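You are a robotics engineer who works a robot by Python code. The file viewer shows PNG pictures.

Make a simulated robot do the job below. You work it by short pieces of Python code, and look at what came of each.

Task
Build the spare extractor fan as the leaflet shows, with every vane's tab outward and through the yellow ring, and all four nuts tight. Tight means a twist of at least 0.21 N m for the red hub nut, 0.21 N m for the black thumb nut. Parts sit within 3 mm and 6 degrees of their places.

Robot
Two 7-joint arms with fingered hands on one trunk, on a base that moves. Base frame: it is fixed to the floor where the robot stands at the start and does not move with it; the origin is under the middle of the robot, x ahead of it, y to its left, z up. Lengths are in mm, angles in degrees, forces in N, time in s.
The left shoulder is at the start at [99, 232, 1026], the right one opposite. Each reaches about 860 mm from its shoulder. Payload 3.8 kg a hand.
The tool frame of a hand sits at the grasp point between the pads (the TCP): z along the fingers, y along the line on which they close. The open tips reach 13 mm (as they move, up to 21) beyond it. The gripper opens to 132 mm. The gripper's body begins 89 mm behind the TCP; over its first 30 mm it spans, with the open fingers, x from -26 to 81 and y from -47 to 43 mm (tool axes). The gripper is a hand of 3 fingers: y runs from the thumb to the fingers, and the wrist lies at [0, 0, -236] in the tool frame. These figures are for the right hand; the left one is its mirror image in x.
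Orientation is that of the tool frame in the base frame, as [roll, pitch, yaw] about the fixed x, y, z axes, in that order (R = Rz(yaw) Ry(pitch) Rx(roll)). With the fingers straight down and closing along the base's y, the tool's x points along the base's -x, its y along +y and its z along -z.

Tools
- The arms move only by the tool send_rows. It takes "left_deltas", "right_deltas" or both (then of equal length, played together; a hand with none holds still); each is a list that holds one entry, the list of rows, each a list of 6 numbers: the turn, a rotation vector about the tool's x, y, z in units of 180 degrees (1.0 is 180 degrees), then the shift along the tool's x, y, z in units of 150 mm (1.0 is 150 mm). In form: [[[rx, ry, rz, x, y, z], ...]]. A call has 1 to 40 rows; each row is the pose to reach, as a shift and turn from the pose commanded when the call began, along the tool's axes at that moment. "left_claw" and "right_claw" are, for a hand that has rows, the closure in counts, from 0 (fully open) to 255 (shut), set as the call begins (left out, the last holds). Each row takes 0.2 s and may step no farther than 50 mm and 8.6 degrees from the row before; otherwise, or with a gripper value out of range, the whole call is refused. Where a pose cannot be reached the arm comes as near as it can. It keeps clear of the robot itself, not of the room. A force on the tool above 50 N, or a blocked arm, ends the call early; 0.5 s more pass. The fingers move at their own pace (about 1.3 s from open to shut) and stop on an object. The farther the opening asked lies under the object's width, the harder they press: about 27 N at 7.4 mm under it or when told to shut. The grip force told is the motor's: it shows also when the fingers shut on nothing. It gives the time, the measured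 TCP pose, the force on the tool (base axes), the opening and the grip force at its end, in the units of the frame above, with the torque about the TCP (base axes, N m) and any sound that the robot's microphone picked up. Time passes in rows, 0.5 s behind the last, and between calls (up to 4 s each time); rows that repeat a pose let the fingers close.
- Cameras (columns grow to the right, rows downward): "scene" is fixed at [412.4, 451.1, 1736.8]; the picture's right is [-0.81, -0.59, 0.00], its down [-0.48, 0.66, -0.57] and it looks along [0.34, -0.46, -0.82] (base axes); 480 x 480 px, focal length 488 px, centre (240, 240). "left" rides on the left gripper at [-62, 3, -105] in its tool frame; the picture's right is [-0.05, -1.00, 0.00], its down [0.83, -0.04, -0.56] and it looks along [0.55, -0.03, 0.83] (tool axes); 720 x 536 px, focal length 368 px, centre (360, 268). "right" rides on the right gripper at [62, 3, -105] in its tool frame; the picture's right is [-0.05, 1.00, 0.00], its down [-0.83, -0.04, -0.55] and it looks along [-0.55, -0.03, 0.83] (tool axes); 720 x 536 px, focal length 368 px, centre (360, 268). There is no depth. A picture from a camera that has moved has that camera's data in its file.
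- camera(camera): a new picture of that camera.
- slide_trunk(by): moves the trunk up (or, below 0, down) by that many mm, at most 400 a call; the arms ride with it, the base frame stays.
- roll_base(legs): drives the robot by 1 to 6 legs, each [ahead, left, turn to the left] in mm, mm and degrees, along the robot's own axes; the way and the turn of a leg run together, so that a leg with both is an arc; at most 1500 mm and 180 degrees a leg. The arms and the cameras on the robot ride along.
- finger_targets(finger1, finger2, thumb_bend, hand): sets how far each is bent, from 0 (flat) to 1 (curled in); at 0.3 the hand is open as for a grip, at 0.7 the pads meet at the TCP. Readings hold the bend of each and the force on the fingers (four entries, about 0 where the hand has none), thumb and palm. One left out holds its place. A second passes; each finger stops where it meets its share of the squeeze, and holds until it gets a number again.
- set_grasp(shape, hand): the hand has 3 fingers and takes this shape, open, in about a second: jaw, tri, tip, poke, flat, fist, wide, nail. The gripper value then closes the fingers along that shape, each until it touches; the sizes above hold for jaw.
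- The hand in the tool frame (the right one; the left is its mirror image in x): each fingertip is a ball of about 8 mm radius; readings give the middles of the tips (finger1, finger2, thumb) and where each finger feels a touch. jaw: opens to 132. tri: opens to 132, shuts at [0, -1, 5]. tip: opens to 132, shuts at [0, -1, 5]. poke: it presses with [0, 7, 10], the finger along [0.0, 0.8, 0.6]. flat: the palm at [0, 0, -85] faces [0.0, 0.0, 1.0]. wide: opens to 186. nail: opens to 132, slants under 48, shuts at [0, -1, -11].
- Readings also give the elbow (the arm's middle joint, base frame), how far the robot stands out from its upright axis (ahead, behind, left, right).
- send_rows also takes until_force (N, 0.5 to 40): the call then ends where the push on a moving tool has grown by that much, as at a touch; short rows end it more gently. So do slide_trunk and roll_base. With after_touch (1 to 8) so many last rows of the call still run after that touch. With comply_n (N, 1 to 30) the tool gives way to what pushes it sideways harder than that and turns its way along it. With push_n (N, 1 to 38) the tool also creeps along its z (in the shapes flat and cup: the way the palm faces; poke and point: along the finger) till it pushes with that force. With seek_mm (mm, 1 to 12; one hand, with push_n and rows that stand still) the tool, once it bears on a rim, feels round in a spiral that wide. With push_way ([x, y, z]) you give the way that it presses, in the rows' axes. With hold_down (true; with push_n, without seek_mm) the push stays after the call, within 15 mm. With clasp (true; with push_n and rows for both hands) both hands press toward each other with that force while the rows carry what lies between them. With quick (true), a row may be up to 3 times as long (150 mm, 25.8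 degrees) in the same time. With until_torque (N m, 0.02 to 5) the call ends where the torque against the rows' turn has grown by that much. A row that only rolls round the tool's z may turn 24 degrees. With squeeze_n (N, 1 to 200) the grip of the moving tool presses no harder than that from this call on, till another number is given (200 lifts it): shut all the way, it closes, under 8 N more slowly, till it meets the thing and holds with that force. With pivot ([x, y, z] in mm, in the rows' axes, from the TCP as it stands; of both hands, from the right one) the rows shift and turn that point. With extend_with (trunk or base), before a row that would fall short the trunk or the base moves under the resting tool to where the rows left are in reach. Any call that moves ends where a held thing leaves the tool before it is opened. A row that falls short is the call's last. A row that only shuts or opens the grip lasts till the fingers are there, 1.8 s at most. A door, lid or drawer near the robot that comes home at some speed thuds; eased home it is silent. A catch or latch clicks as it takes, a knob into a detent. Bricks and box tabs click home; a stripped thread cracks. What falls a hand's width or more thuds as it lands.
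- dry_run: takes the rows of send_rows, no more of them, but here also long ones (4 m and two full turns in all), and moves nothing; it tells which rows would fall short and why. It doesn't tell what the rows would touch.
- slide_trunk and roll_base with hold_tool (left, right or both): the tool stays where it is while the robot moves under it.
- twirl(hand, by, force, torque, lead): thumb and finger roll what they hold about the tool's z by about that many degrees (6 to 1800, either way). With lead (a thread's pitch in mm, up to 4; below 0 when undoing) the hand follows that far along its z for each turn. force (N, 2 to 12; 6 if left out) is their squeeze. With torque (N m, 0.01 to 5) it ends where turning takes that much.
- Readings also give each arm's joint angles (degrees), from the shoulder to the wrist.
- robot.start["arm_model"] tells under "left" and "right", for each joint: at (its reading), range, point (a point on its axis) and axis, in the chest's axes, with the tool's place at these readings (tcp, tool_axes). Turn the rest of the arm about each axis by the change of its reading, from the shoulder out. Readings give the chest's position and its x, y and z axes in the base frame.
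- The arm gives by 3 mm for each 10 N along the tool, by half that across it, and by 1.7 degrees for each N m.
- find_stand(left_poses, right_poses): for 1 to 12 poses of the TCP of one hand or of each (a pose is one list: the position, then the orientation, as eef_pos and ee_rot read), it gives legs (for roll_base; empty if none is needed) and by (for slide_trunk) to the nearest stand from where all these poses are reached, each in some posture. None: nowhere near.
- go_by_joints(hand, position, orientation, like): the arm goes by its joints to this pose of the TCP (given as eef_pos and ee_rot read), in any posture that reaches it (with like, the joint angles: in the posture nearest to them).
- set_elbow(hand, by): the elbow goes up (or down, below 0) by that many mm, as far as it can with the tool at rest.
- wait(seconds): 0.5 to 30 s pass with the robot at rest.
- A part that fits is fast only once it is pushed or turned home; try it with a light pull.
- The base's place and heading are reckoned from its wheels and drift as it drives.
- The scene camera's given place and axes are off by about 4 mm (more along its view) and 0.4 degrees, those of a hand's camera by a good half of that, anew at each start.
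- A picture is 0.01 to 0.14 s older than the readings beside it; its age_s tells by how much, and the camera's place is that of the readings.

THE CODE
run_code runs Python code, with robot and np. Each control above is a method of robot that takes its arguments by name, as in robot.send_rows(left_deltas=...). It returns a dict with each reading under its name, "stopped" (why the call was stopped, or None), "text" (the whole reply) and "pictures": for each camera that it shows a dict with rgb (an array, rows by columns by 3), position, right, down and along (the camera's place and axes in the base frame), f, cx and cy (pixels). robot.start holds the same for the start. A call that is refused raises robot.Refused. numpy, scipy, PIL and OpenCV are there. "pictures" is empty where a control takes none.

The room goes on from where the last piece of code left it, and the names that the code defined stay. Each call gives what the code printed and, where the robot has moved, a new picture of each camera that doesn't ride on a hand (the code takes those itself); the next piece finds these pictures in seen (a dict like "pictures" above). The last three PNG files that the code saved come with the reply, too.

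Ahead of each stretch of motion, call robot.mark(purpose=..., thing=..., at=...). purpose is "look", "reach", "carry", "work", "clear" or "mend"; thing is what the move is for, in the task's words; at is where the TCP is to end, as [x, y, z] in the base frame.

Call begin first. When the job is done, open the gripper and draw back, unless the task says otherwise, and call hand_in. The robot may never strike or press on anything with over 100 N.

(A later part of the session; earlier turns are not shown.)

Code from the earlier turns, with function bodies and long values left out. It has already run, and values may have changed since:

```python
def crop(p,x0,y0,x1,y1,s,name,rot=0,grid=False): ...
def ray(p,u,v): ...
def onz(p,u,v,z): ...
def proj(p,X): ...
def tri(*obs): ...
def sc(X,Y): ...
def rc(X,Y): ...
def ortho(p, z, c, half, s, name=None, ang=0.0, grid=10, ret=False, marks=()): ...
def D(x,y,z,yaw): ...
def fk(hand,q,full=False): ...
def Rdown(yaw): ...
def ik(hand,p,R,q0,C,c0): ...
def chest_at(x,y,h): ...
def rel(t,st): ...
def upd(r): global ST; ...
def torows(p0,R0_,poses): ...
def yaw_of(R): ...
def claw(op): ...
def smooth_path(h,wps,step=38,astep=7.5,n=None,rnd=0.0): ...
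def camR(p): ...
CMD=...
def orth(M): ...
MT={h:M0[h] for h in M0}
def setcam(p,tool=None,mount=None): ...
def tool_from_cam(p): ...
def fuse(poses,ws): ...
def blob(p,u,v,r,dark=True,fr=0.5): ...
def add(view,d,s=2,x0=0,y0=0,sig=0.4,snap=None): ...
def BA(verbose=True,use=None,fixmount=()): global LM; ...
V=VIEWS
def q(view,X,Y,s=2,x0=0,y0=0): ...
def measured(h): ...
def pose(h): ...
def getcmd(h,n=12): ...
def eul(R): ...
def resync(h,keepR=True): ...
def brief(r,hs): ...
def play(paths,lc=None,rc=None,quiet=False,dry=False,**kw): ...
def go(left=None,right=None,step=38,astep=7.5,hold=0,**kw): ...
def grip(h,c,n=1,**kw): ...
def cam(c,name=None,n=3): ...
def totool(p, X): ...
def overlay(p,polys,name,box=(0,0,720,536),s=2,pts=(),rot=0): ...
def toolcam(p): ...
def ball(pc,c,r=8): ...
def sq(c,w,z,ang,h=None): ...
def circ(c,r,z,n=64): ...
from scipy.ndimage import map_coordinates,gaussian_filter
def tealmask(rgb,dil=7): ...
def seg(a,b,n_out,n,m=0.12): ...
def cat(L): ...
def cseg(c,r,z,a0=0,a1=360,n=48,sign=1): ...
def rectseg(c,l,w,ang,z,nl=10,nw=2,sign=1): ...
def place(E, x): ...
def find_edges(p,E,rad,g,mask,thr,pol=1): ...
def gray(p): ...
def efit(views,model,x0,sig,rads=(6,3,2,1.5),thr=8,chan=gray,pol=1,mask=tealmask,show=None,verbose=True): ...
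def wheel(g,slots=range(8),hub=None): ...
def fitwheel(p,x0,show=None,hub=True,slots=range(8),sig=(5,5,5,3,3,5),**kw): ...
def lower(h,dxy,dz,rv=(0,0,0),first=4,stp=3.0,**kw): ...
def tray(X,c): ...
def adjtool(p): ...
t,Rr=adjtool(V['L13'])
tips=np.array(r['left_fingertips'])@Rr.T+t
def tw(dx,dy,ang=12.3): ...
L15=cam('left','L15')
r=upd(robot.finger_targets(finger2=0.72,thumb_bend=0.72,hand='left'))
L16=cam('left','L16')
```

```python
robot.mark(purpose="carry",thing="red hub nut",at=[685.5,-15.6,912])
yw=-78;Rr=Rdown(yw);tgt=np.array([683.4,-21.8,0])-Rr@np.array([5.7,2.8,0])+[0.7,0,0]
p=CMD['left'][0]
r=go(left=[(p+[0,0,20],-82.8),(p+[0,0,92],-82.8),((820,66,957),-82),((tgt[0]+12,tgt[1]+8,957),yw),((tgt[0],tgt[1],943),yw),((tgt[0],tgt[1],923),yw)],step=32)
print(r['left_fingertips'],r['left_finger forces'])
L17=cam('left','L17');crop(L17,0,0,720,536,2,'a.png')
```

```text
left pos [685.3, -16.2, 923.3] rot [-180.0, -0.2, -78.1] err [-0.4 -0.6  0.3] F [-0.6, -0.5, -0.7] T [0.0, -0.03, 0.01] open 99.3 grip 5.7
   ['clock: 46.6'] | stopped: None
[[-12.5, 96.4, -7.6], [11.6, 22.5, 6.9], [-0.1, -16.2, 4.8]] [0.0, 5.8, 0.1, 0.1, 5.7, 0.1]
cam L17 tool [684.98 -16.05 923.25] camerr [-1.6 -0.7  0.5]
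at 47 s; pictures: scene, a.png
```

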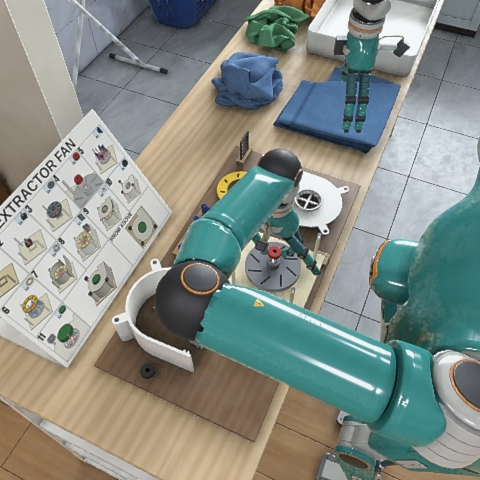

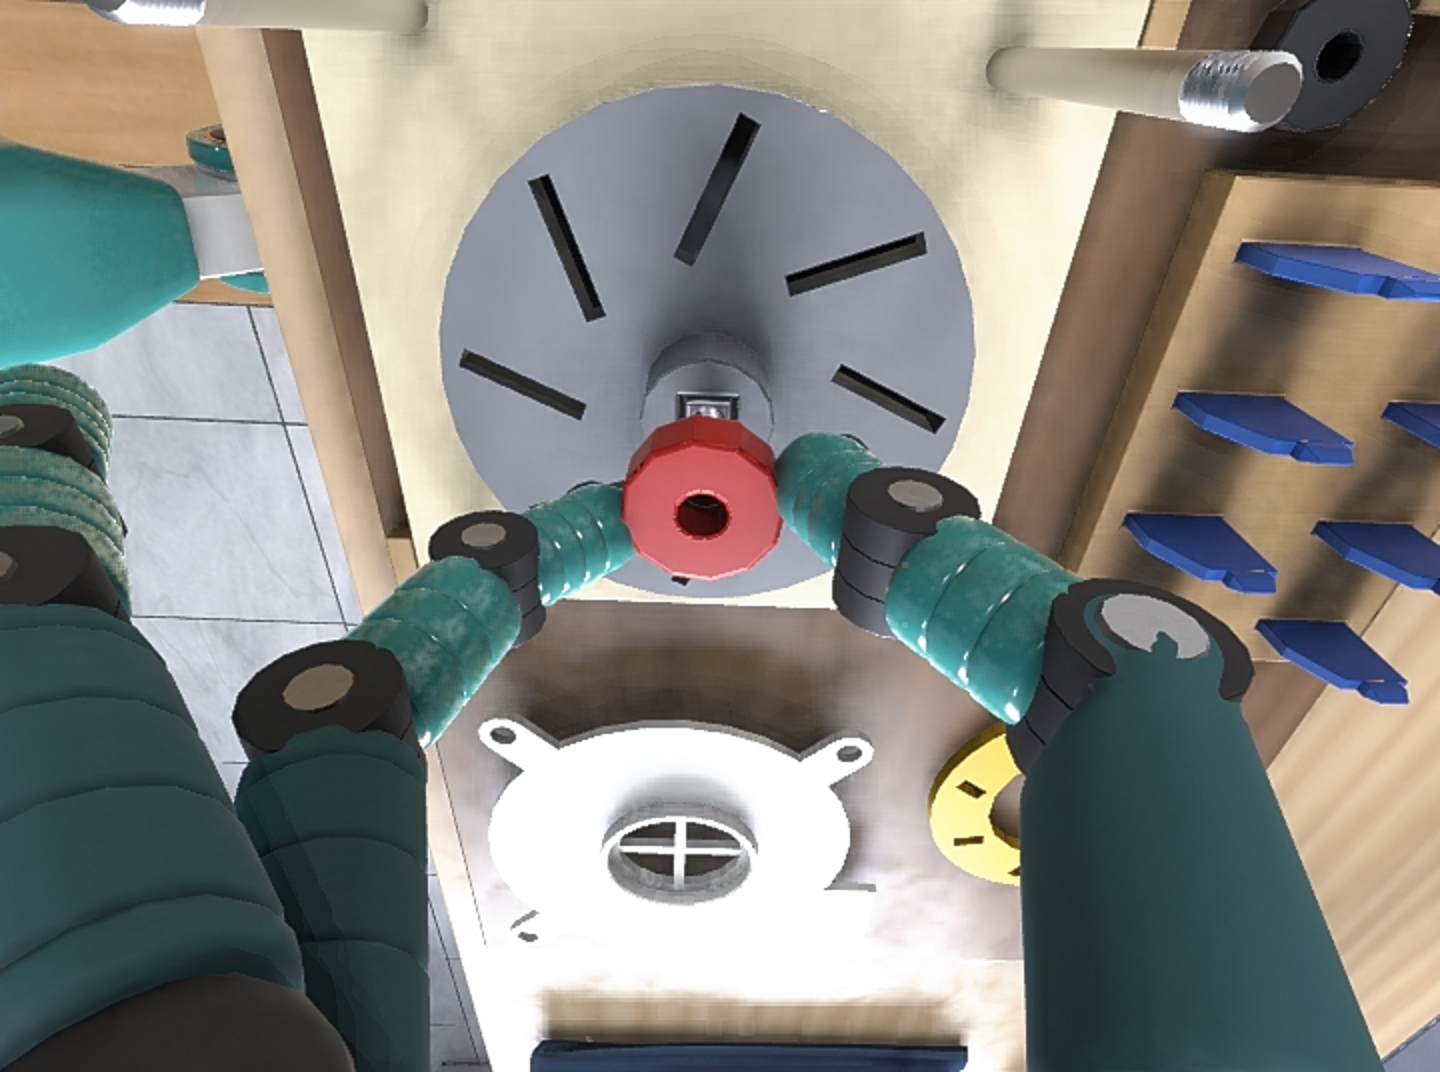

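```python
def redch(p):
    f=p['rgb'].astype(float);return gaussian_filter(f[...,0],0.5)
def holefit(p,c,z,r0=4.4,chan=gray,show=None,pol=1):
    return efit(p,lambda x,i:cseg(x[:2],x[2],z,n=36),[c[0],c[1],r0],[3,3,0.5],rads=(5,3,2,1.5),chan=chan,show=show,pol=pol,thr=4)
add('L16',dict(st2=(897,293)),4,180,130,0.8)
t16,R16=adjtool(V['L16']);zin=845.8-t16[2];print('nut top above TCP',zin)
holefit(V['L16'],LM['red'],845.8,chan=redch)
t,Rr=adjtool(V['L17'])
xw=fitwheel(V['L17'],[683.4,-21.6,873,0,0,12.4],hub=False)
hn=holefit(V['L17'],onz(V['L17'],351,257.5,t[2]+zin),t[2]+zin,chan=redch,show='a.png')
print('offset',xw[:2]-hn[:2],'gap',t[2]+zin-14-(xw[2]+28))
```

```text
nut top above TCP -0.528837015359386
fit [842.73  73.9    4.31] 
  +- [0.04 0.05 0.03] n 36 / 36 mad 0.06
fit [683.23 -21.38 872.16   0.07  -0.02  12.44] 
  +- [0.04 0.07 0.17 0.2  0.21 0.07] n 131 / 192 mad 0.08
fit [683.09 -22.2    4.34] 
  +- [0.05 0.06 0.04] n 36 / 36 mad 0.1
offset [0.14 0.82] gap 8.555037550675593
at 47 s; pictures: a.png
```

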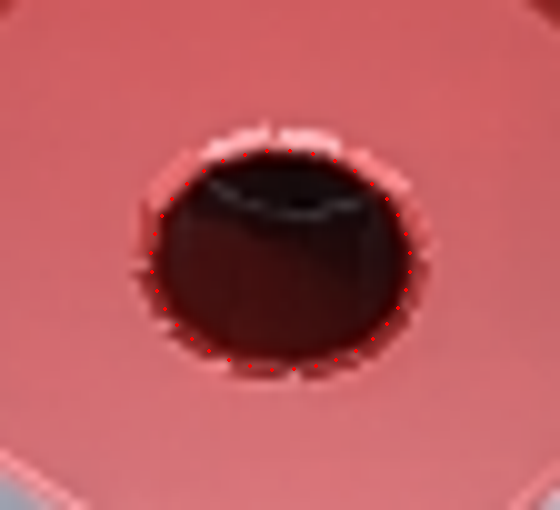

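```python
r=lower('left',(0.15,0.4),19,stp=2,until_force=2.5)
print(CMD['left'][0],r['left_fingertips'],r['left_finger forces'])
L18=cam('left','L18');crop(L18,180,100,540,370,4,'a.png')
t,Rr=adjtool(V['L18'])
xw=fitwheel(V['L18'],[683.4,-21.6,872.5,0,0,12.4],hub=False)
hn=holefit(V['L18'],onz(V['L18'],351,257.5,t[2]+zin),t[2]+zin,chan=redch)
print('offset',xw[:2]-hn[:2],'nut top above wheel top',t[2]+zin-xw[2])
```

```text
left pos [685.2, -16.6, 908.9] rot [179.9, -0.3, -78.1] err [-0.3 -1.5  0.6] F [0.8, 0.4, 0.6] T [-0.02, -0.01, -0.04] open 99.4 grip 6.3
   ['clock: 49.1', "stopped in row 10 (left hand): the force on the tool changed by as much as was asked; the commanded pose now lies on the row's line, as far along as the tool got"] | stopped: stopped in row 10 (left hand): the force on the tool changed by as much as was asked; the commanded pose now lies on the row's line, as far along as the tool got
[685.5  -15.05 908.28] [[-12.5, 96.4, -7.6], [12.4, 21.1, 6.7], [-0.1, -17.2, 5.2]] [0.1, 6.1, 0.0, 0.0, 6.3, 0.0]
cam L18 tool [685.29 -15.87 908.82] camerr [-0.4 -1.1  1. ]
fit [683.53 -21.24 873.55   0.19  -0.04  12.36] 
  +- [0.03 0.06 0.13 0.16 0.15 0.05] n 135 / 192 mad 0.1
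fit [683.76 -22.17   4.31] 
  +- [0.05 0.05 0.04] n 36 / 36 mad 0.12
offset [-0.23  0.93] nut top above wheel top 34.738007358288655
at 49 s; pictures: scene, a.png
```

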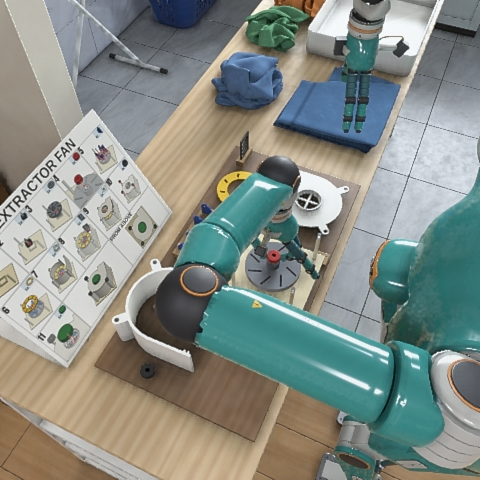

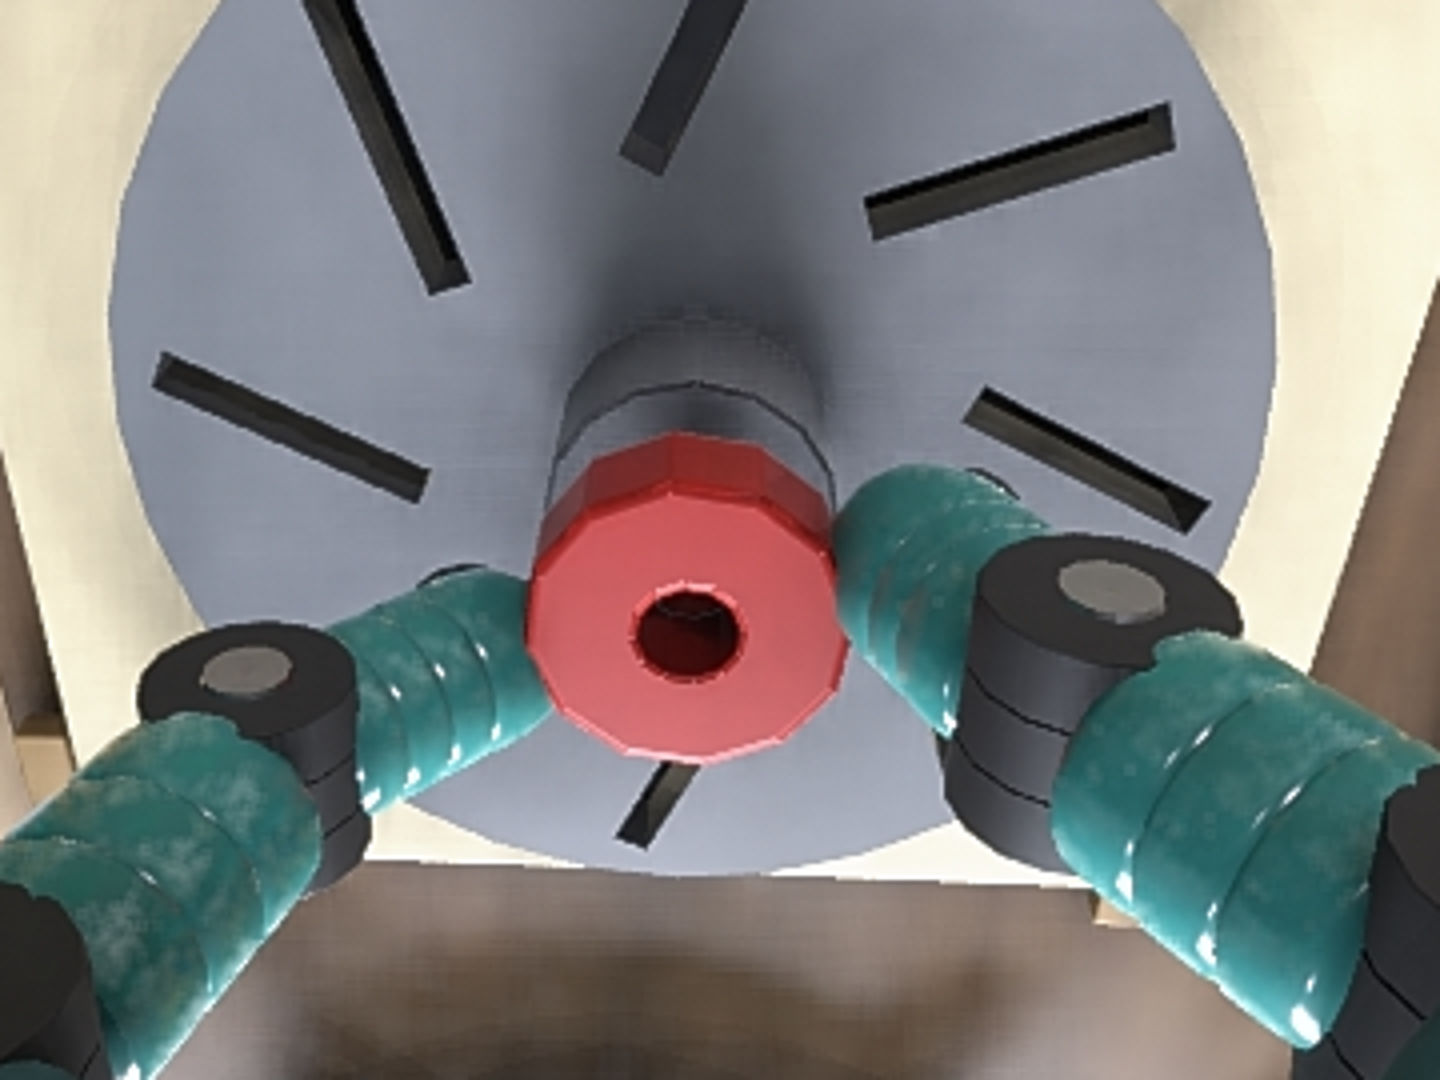

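```python
robot.mark(purpose="work",thing="red hub nut",at=[683.7,-21.0,902])
p,Rr=CMD['left'];p2=p+Rr@np.array([5.7,2.4,0])+[0,0,-0.8]
r=play({'left':[(p,Rr)]*3+[((p+p2)/2,Rr),(p2,Rr)]},lc=claw(40))
print(r['left_shape'],r['left_fingertips'],r['left_finger forces'])
L19=cam('left','L19');crop(L19,180,100,540,370,4,'a.png')
xw=fitwheel(V['L19'],[683.4,-21.6,872.5,0,0,12.4],hub=False);print(totool(V['L19'],xw[:3]+[0,0,36]))
```

```text
left pos [684.9, -19.6, 908.0] rot [-180.0, -0.2, -78.0] err [0.6 1.5 0.5] F [1.5, 3.1, 2.5] T [-0.04, -0.03, 0.01] open 23.1 grip 3.1
   ['clock: 50.6'] | stopped: None
tip [[-11.7, 33.2, 5.3], [12.0, 22.0, 6.3], [-0.1, -17.2, 5.2]] [0.1, 2.7, 0.0, 0.1, 5.5, 0.0]
cam L19 tool [684.47 -20.09 907.99] camerr [-0.1  1.7  1. ]
fit [682.66 -23.79 873.67   1.98   0.39  12.15] 
  +- [0.03 0.06 0.15 0.17 0.21 0.06] n 111 / 192 mad 0.09
[ 3.24  2.54 -1.67]
at 51 s; pictures: scene, a.png
```

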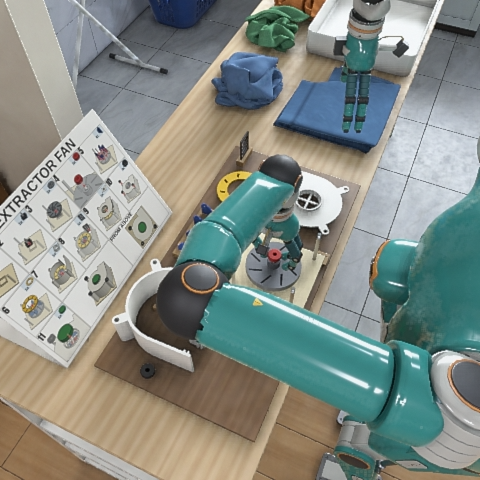

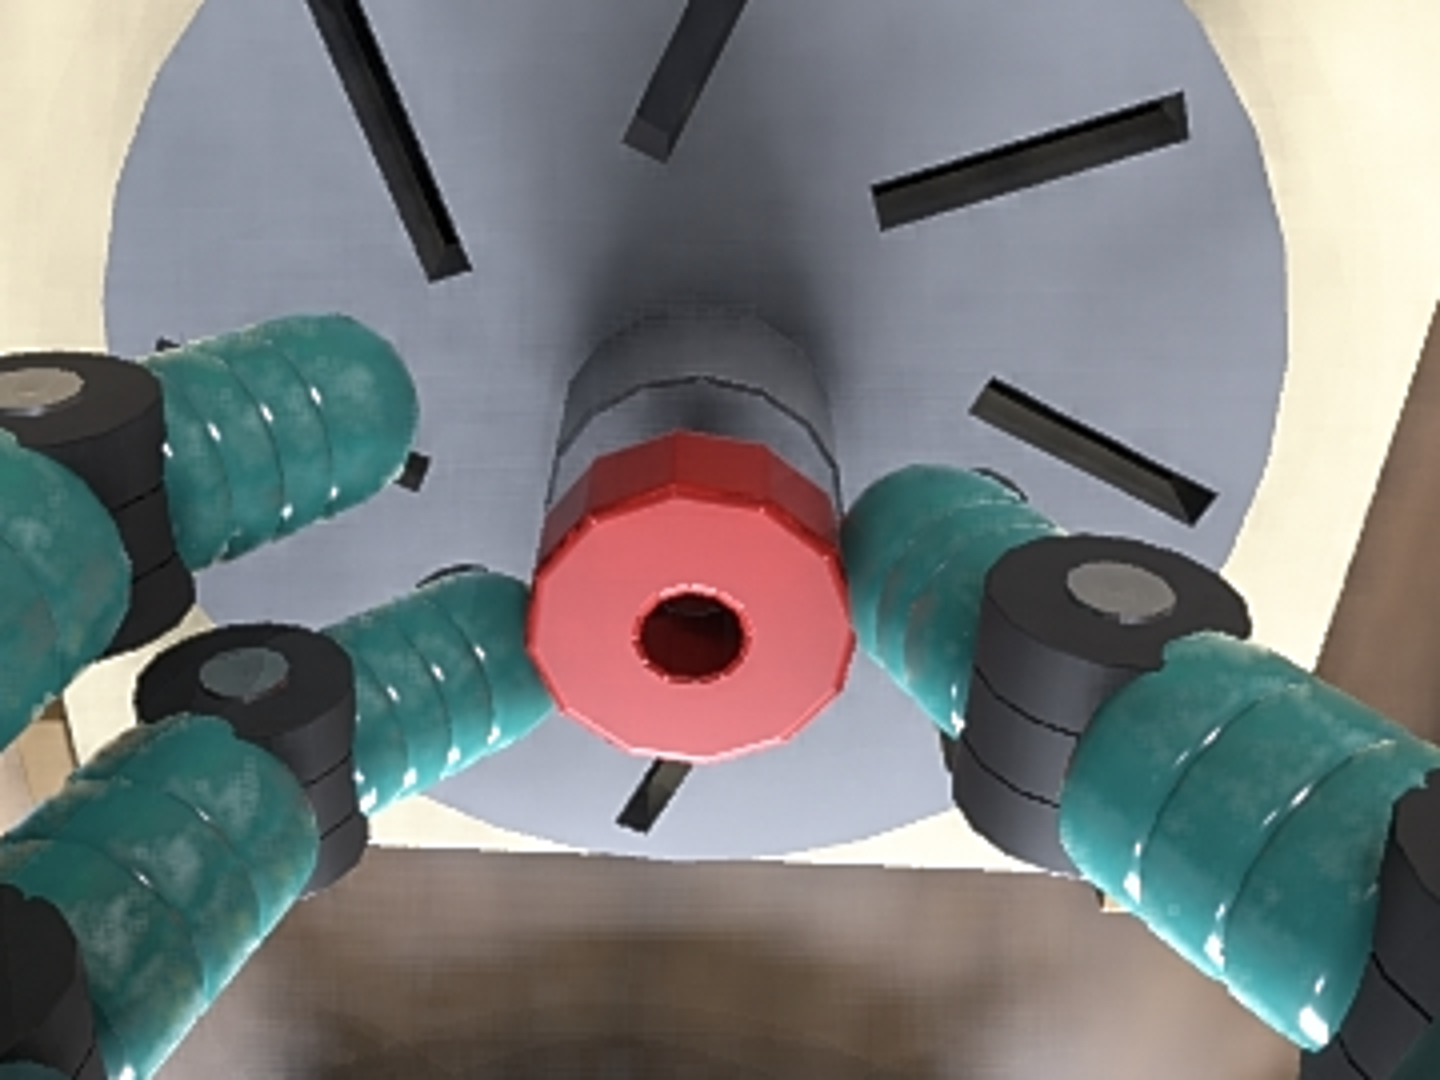

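```python
robot.mark(purpose="mend",thing="red hub nut",at=[684.3,-21.1,907.5])
r=grip('left',claw(46))
L20=cam('left','L20');crop(L20,180,100,540,370,4,'a.png')
xw=fitwheel(V['L20'],[683.4,-21.6,872.5,0,0,12.4],hub=False);print(totool(V['L20'],xw[:3]+[0,0,36]))
```

```text
left pos [684.9, -19.7, 907.9] rot [-180.0, -0.2, -78.0] err [0.6 1.4 0.4] F [-0.2, -0.7, 0.9] T [-0.02, -0.02, -0.02] open 45.5 grip 0.1
   ['clock: 52.7'] | stopped: None
   tips [[-12.6, 32.2, 5.6], [12.4, 32.3, 6.0], [-0.1, -32.6, 3.6]] ff [0.0, 0.1, 0.0, 0.0, 0.1, 0.1] {}
cam L20 tool [684.47 -20.16 907.93] camerr [-0.1  1.6  0.9]
fit [682.42 -22.72 873.05   0.16   0.01  11.96] 
  +- [0.03 0.06 0.14 0.14 0.19 0.05] n 138 / 192 mad 0.1
[ 2.08  2.54 -1.12]
at 53 s; pictures: scene, a.png
```

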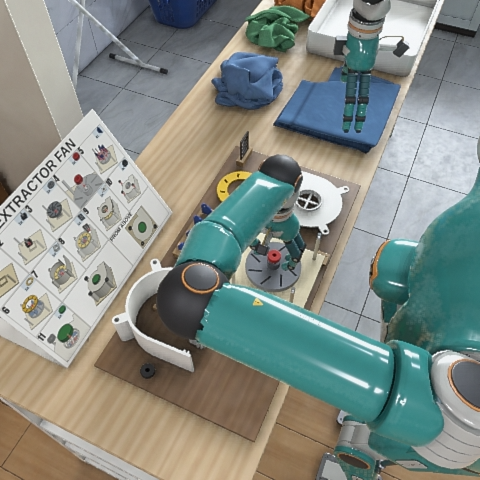

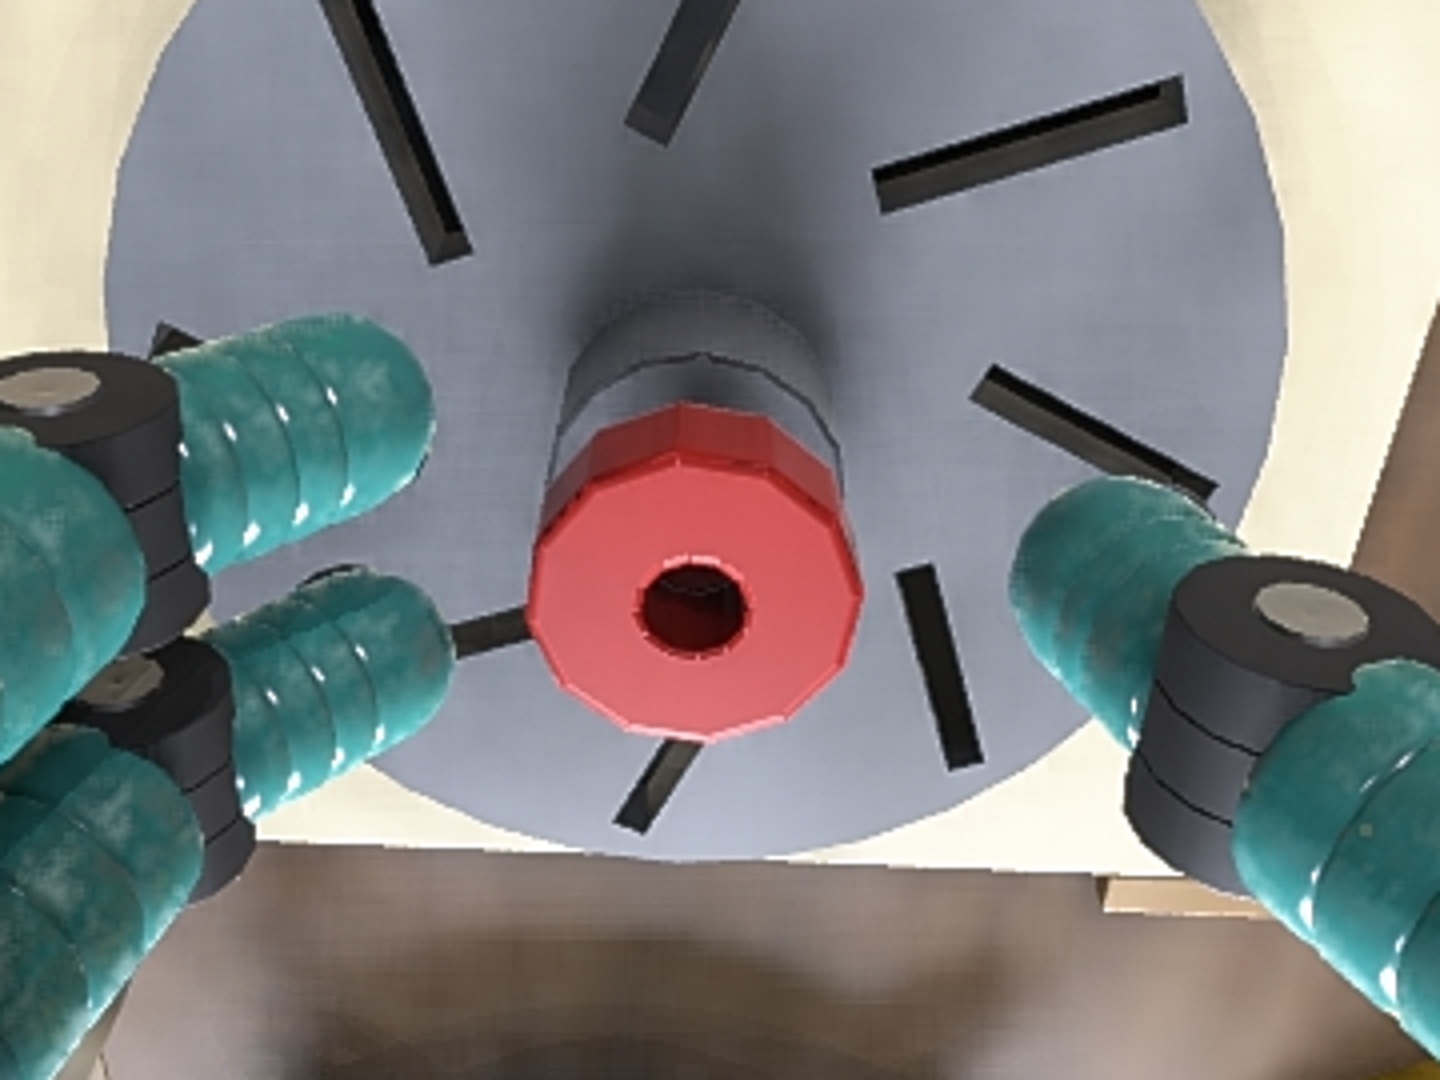

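```python
robot.mark(purpose="work",thing="red hub nut",at=[682.6,-22.7,902])
p,Rr=CMD['left'];p2=p+Rr@np.array([2.1,2.0,0])+[0,0,-0.3]
r=play({'left':[((p+p2)/2,Rr),(p2,Rr)]},lc=claw(36),squeeze_n=30)
L21=cam('left','L21')
xw=fitwheel(V['L21'],[682.4,-22.6,872.5,0,0,12.],hub=False);e=totool(V['L21'],xw[:3]+[0,0,36]);print(e,r['left_fingertips'])
if abs(e[0])<1.3:
    r=upd(robot.twirl(hand='left',by=1500,force=8,torque=0.28,lead=2));brief(r,['left']);print(r['left_fingertips'])
    resync('left',False);print(CMD['left'][0],eul(CMD['left'][1]))
L22=cam('left','L22');crop(L22,0,0,720,536,2,'a.png')
```

```text
left pos [682.9, -25.0, 906.8] rot [-180.0, -0.2, -78.0] err [ 0.1 -1.4 -0.4] F [0.3, 1.0, 0.1] T [0.01, -0.01, 0.01] open 34.9 grip 0.1
   ['clock: 53.6'] | stopped: None
cam L21 tool [682.14 -23.93 906.79] camerr [-1.9  0.1 -0.8]
fit [682.26 -22.27 873.38   0.12   0.01  11.94] 
  +- [0.03 0.05 0.12 0.15 0.16 0.05] n 131 / 192 mad 0.1
[-1.6  -0.47 -2.6 ] [[-12.5, 25.0, 5.0], [11.7, 24.3, 5.3], [0.0, -27.8, 4.3]]
cam L22 tool [682.14 -23.93 906.79] camerr [-1.9  0.1 -0.8]
at 54 s; pictures: scene, a.png
```

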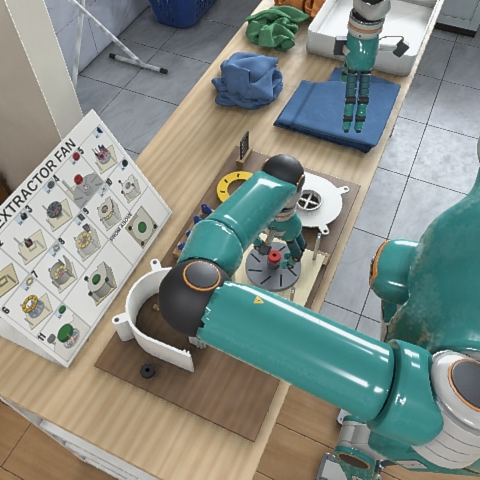

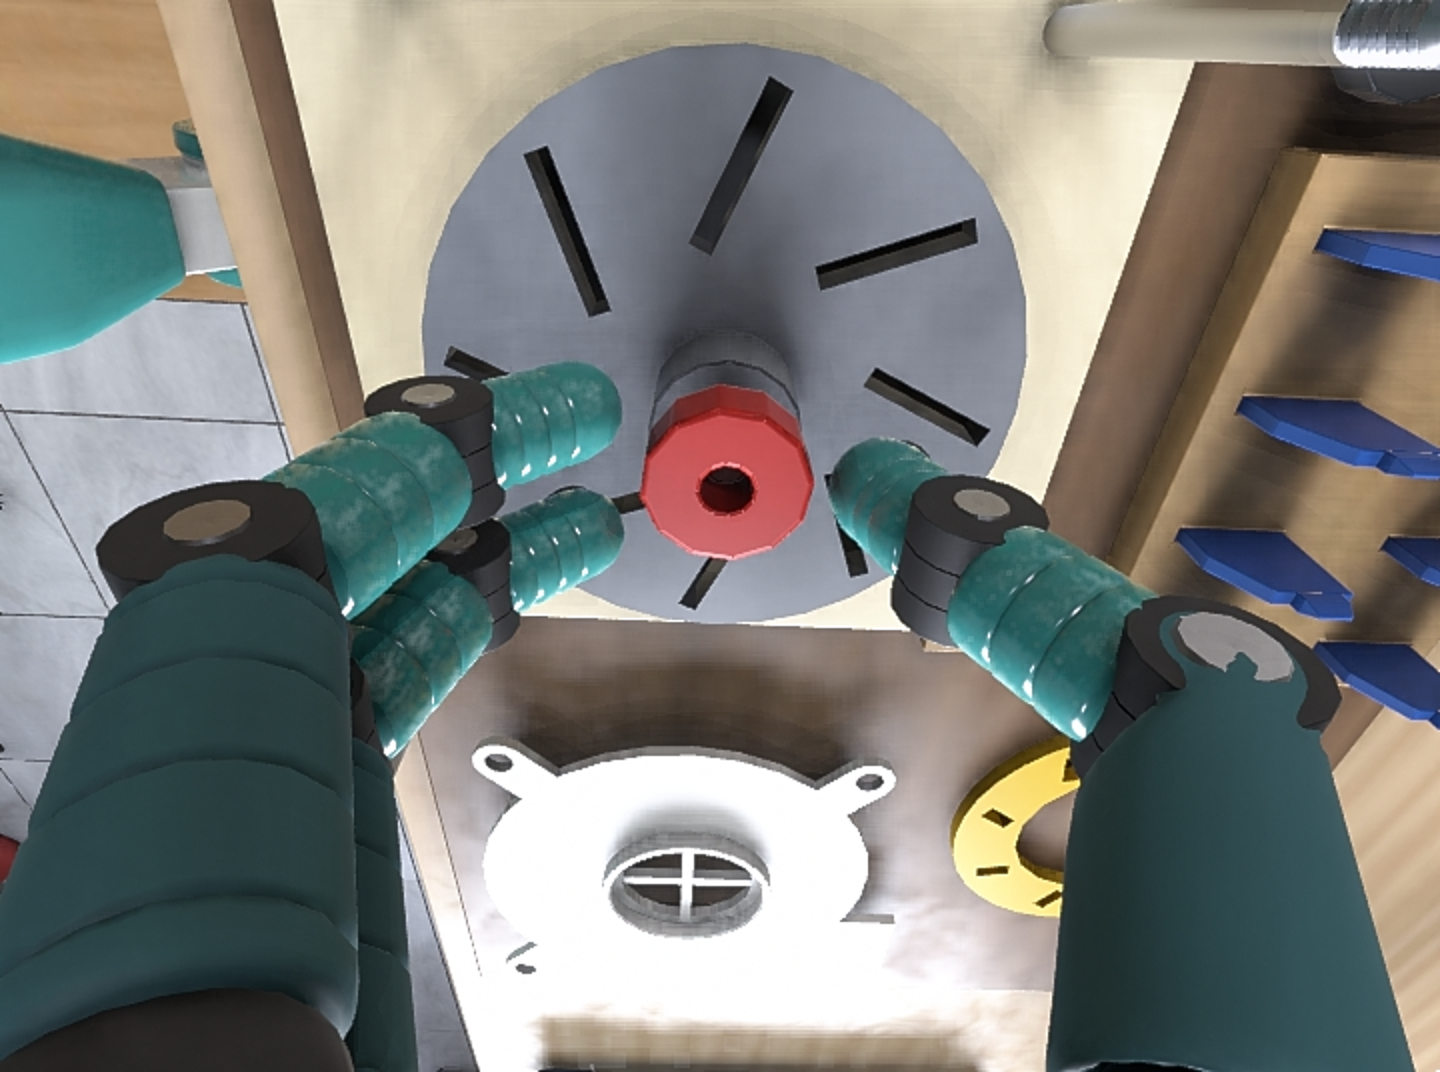

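```python
p,Rr=CMD['left'];p2=p+Rr@np.array([-1.2,-0.6,0])+[0,0,0.5]
r=play({'left':[(p2,Rr)]},lc=claw(31))
L21=cam('left','L21')
xw=fitwheel(V['L21'],[682.4,-22.6,872.5,0,0,12.],hub=False);e=totool(V['L21'],xw[:3]+[0,0,36]);print(e,r['left_fingertips'])
r=upd(robot.twirl(hand='left',by=1500,force=8,torque=0.28,lead=2));brief(r,['left']);print(r['left_fingertips'],r['left_joint angles'])
resync('left',False);print(CMD['left'][0],eul(CMD['left'][1]))
L22=cam('left','L22');crop(L22,0,0,720,536,2,'a.png')
```

```text
left pos [683.8, -22.3, 907.6] rot [-179.8, -0.1, -77.8] err [ 0.6 -0.  -0.1] F [0.6, -0.3, -0.1] T [0.02, -0.02, 0.02] open 29.0 grip 0.1
   ['clock: 54.3'] | stopped: None
cam L21 tool [683.4  -22.37 907.52] camerr [ 0.2 -0.2 -0.4]
fit [682.83 -22.39 873.22   0.29  -0.56  12.06] 
  +- [0.03 0.05 0.13 0.17 0.19 0.05] n 120 / 192 mad 0.1
[-0.1   0.57 -1.7 ] [[-12.6, 20.5, 4.1], [11.7, 20.0, 3.2], [0.1, -19.1, 2.2]]
left pos [681.8, -21.0, 902.9] rot [179.8, -0.4, 41.7] err [-1.4  1.3 -4.8] F [-0.6, 0.3, -0.1] T [0.0, 0.0, -0.01] open 32.8 grip 0.1
   ['clock: 116.9', 'fingers rolled: 1140.0', 'strokes: 7'] | stopped: None
[[-11.5, 25.1, 6.3], [12.2, 24.8, 4.9], [0.1, -25.9, 3.2]] [98.7, 32.1, -75.0, 106.2, -93.5, 88.1, -143.4]
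[682.17 -21.05 902.52] [-179.98   -0.33   41.81]
cam L22 tool [681.79 -21.39 903.12] camerr [-0.8 -0.9  1.3]
at 117 s; pictures: scene, a.png
```

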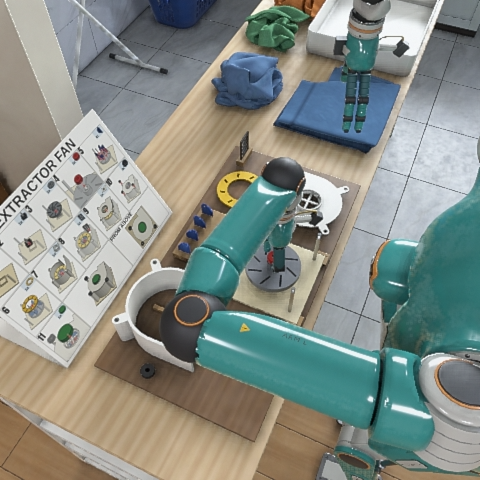

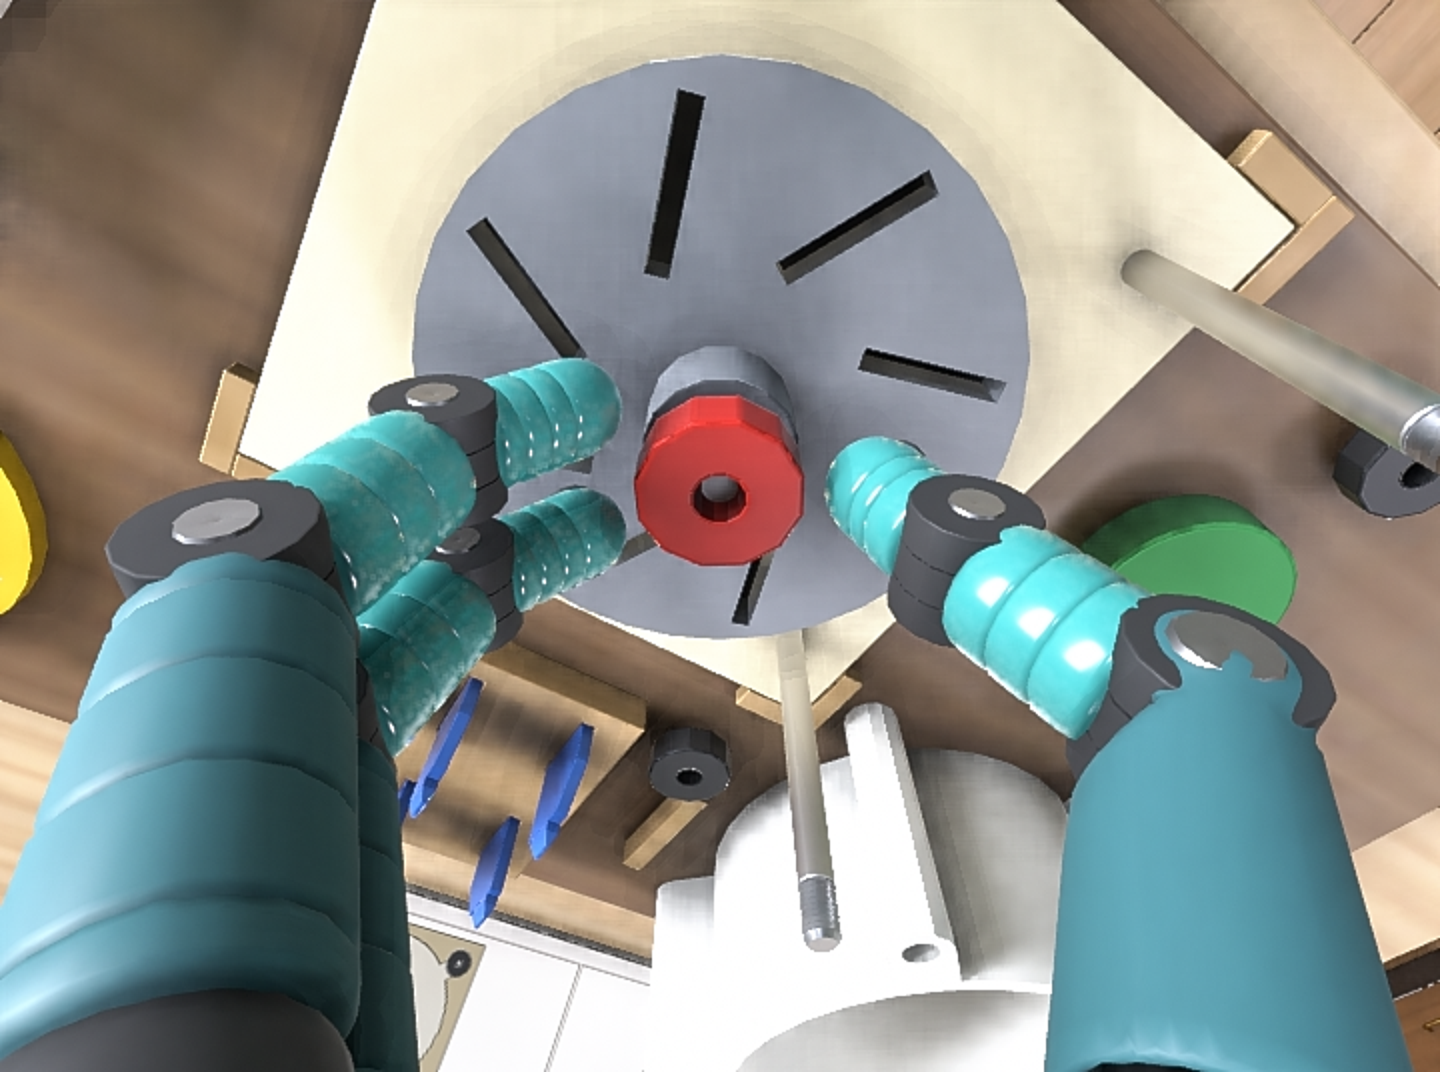

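```python
print(r['text'])
xw=fitwheel(V['L22'],[682.8,-22.3,872.8,0,0,12.],hub=False)
p=V['L22']
def nutz(p,c,z0,chan=redch):
    x=efit(p,lambda x,i:cseg(x[:2],4.33,x[2],n=36),[c[0],c[1],z0],[0.1,0.1,5],rads=(6,3,2,1.5),chan=chan,thr=4);return x
x=nutz(p,xw[:2],xw[2]+31);print('nut top above wheel',x[2]-xw[2])
xw2=fitwheel(V['L21'],[682.8,-22.3,872.8,0,0,12.],hub=False);x2=nutz(V['L21'],xw2[:2],xw2[2]+36);print('before',x2[2]-xw2[2])
overlay(p,[circ(xw[:2],14,xw[2]+16),(circ(xw[:2],14,x[2]),1),(circ(xw[:2],14,xw[2]),2)],'a.png',(300,160,420,300),9)
```

```text
clock: 116.9
left_eef_pos: [681.8, -21.0, 902.9]
left_ee_rot: [179.8, -0.4, 41.7]
left_wrist_force: [-0.6, 0.3, -0.1]
left_mean force: [-0.05, -0.03, 0.32]
left_torque: [0.0, 0.0, -0.01]
left_opening: 32.8
left_finger_force: 0.1
left_shape: tip
left_bend: [0.6, 0.6, 0.6]
left_finger forces: [0.1, 0.0, 0.0, 0.0, 0.0, 0.1]
left_fingertips: [[-11.5, 25.1, 6.3], [12.2, 24.8, 4.9], [0.1, -25.9, 3.2]]
left_joint angles: [98.7, 32.1, -75.0, 106.2, -93.5, 88.1, -143.4]
left_elbow: [627.6, 271.0, 1150.5]
right_eef_pos: [704.3, -294.7, 1110.0]
right_ee_rot: [179.9, 0.1, -145.0]
right_wrist_force: [-0.3, -0.3, 0.7]
right_mean force: [0.06, -0.05, 0.06]
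right_torque: [-0.03, -0.02, -0.03]
right_opening: 131.8
right_finger_force: 0.1
right_shape: jaw
right_bend: [0.3, 0.3, 0.3]
right_finger forces: [0.0, 0.0, 0.1, 0.0, 0.0, 0.0]
right_fingertips: [[11.8, 73.4, 4.7], [-11.9, 74.4, 4.6], [0.5, -75.7, 4.1]]
right_joint angles: [129.7, 96.8, -89.3, 121.2, 118.8, -96.2, -63.7]
right_elbow: [541.0, -541.7, 1301.5]
trunk travel left (down, up): [-450.0, 32.0]
robot x, y, heading: [304.5, -56.9, 9.6]
stands out: [445.0, 280.0, 329.0, 589.0]
chest position: [308.8, -58.0, 1154.9]
chest axes: [[0.9513, 0.1633, -0.2614], [-0.1692, 0.9856, 0.0], [0.2576, 0.0442, 0.9652]]
fingers rolled: 1140.0
strokes: 7
fit [682.06 -21.46 873.88  -0.05   0.11  10.84] 
  +- [0.05 0.05 0.13 0.15 0.18 0.05] n 119 / 192 mad 0.1
fit [682.51 -21.47 905.23] 
  +- [0.12 0.1  0.25] n 36 / 36 mad 0.18
nut top above wheel 31.34643479361796
fit [682.83 -22.39 873.22   0.29  -0.56  12.06] 
  +- [0.03 0.05 0.13 0.17 0.19 0.05] n 120 / 192 mad 0.1
fit [682.52 -22.44 909.76] 
  +- [0.07 0.14 0.28] n 36 / 36 mad 0.22
before 36.54196402142088
at 117 s; pictures: a.png
```

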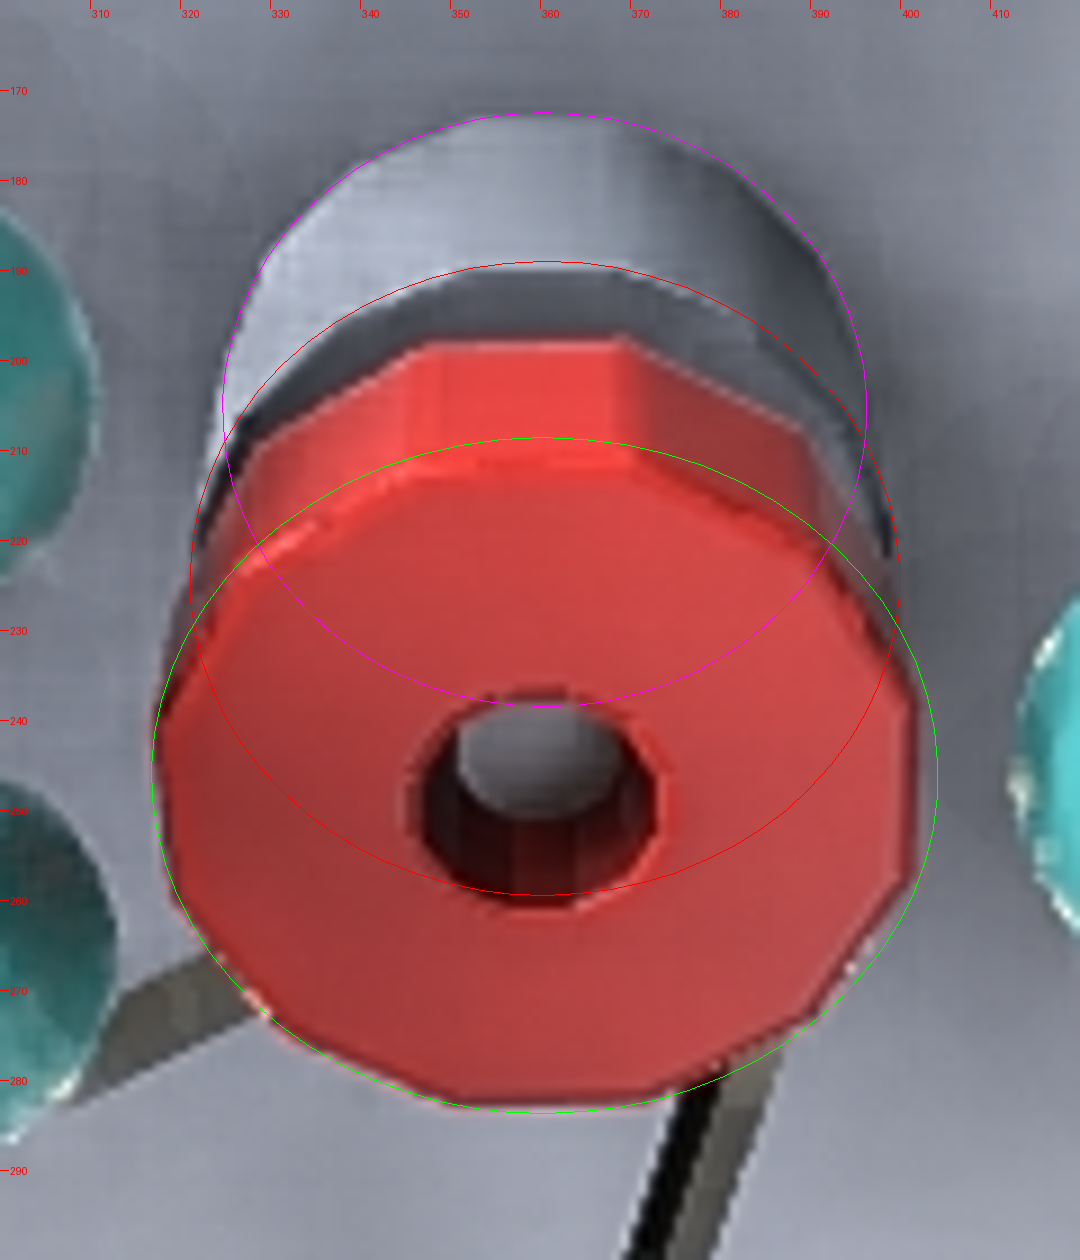

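```python
def poly12(c,r,z,ang):
    t=np.radians(ang+30*np.arange(13));return np.c_[c[0]+r*np.cos(t),c[1]+r*np.sin(t),np.full(13,z)]
n2=LM['n2'];print(n2)
overlay(V['L7'],[circ(n2,14,n2[2]),(circ(n2,14,n2[2]-10),1),(circ(n2,14,n2[2]-14),2)],'a.png',(195,335,285,420),12)
overlay(V['L22'],[circ(xw[:2],13.5,x[2]),(circ(xw[:2],13.5,x[2]-10),1),(circ(xw[:2],13.5,x[2]-14),2)],'b.png',(300,160,420,300),9)
crop(V['L22'],310,345,390,445,11,'c.png',grid=10)
```

```text
[581.19 120.7  846.21]
at 117 s; pictures: a.png, b.png, c.png
```

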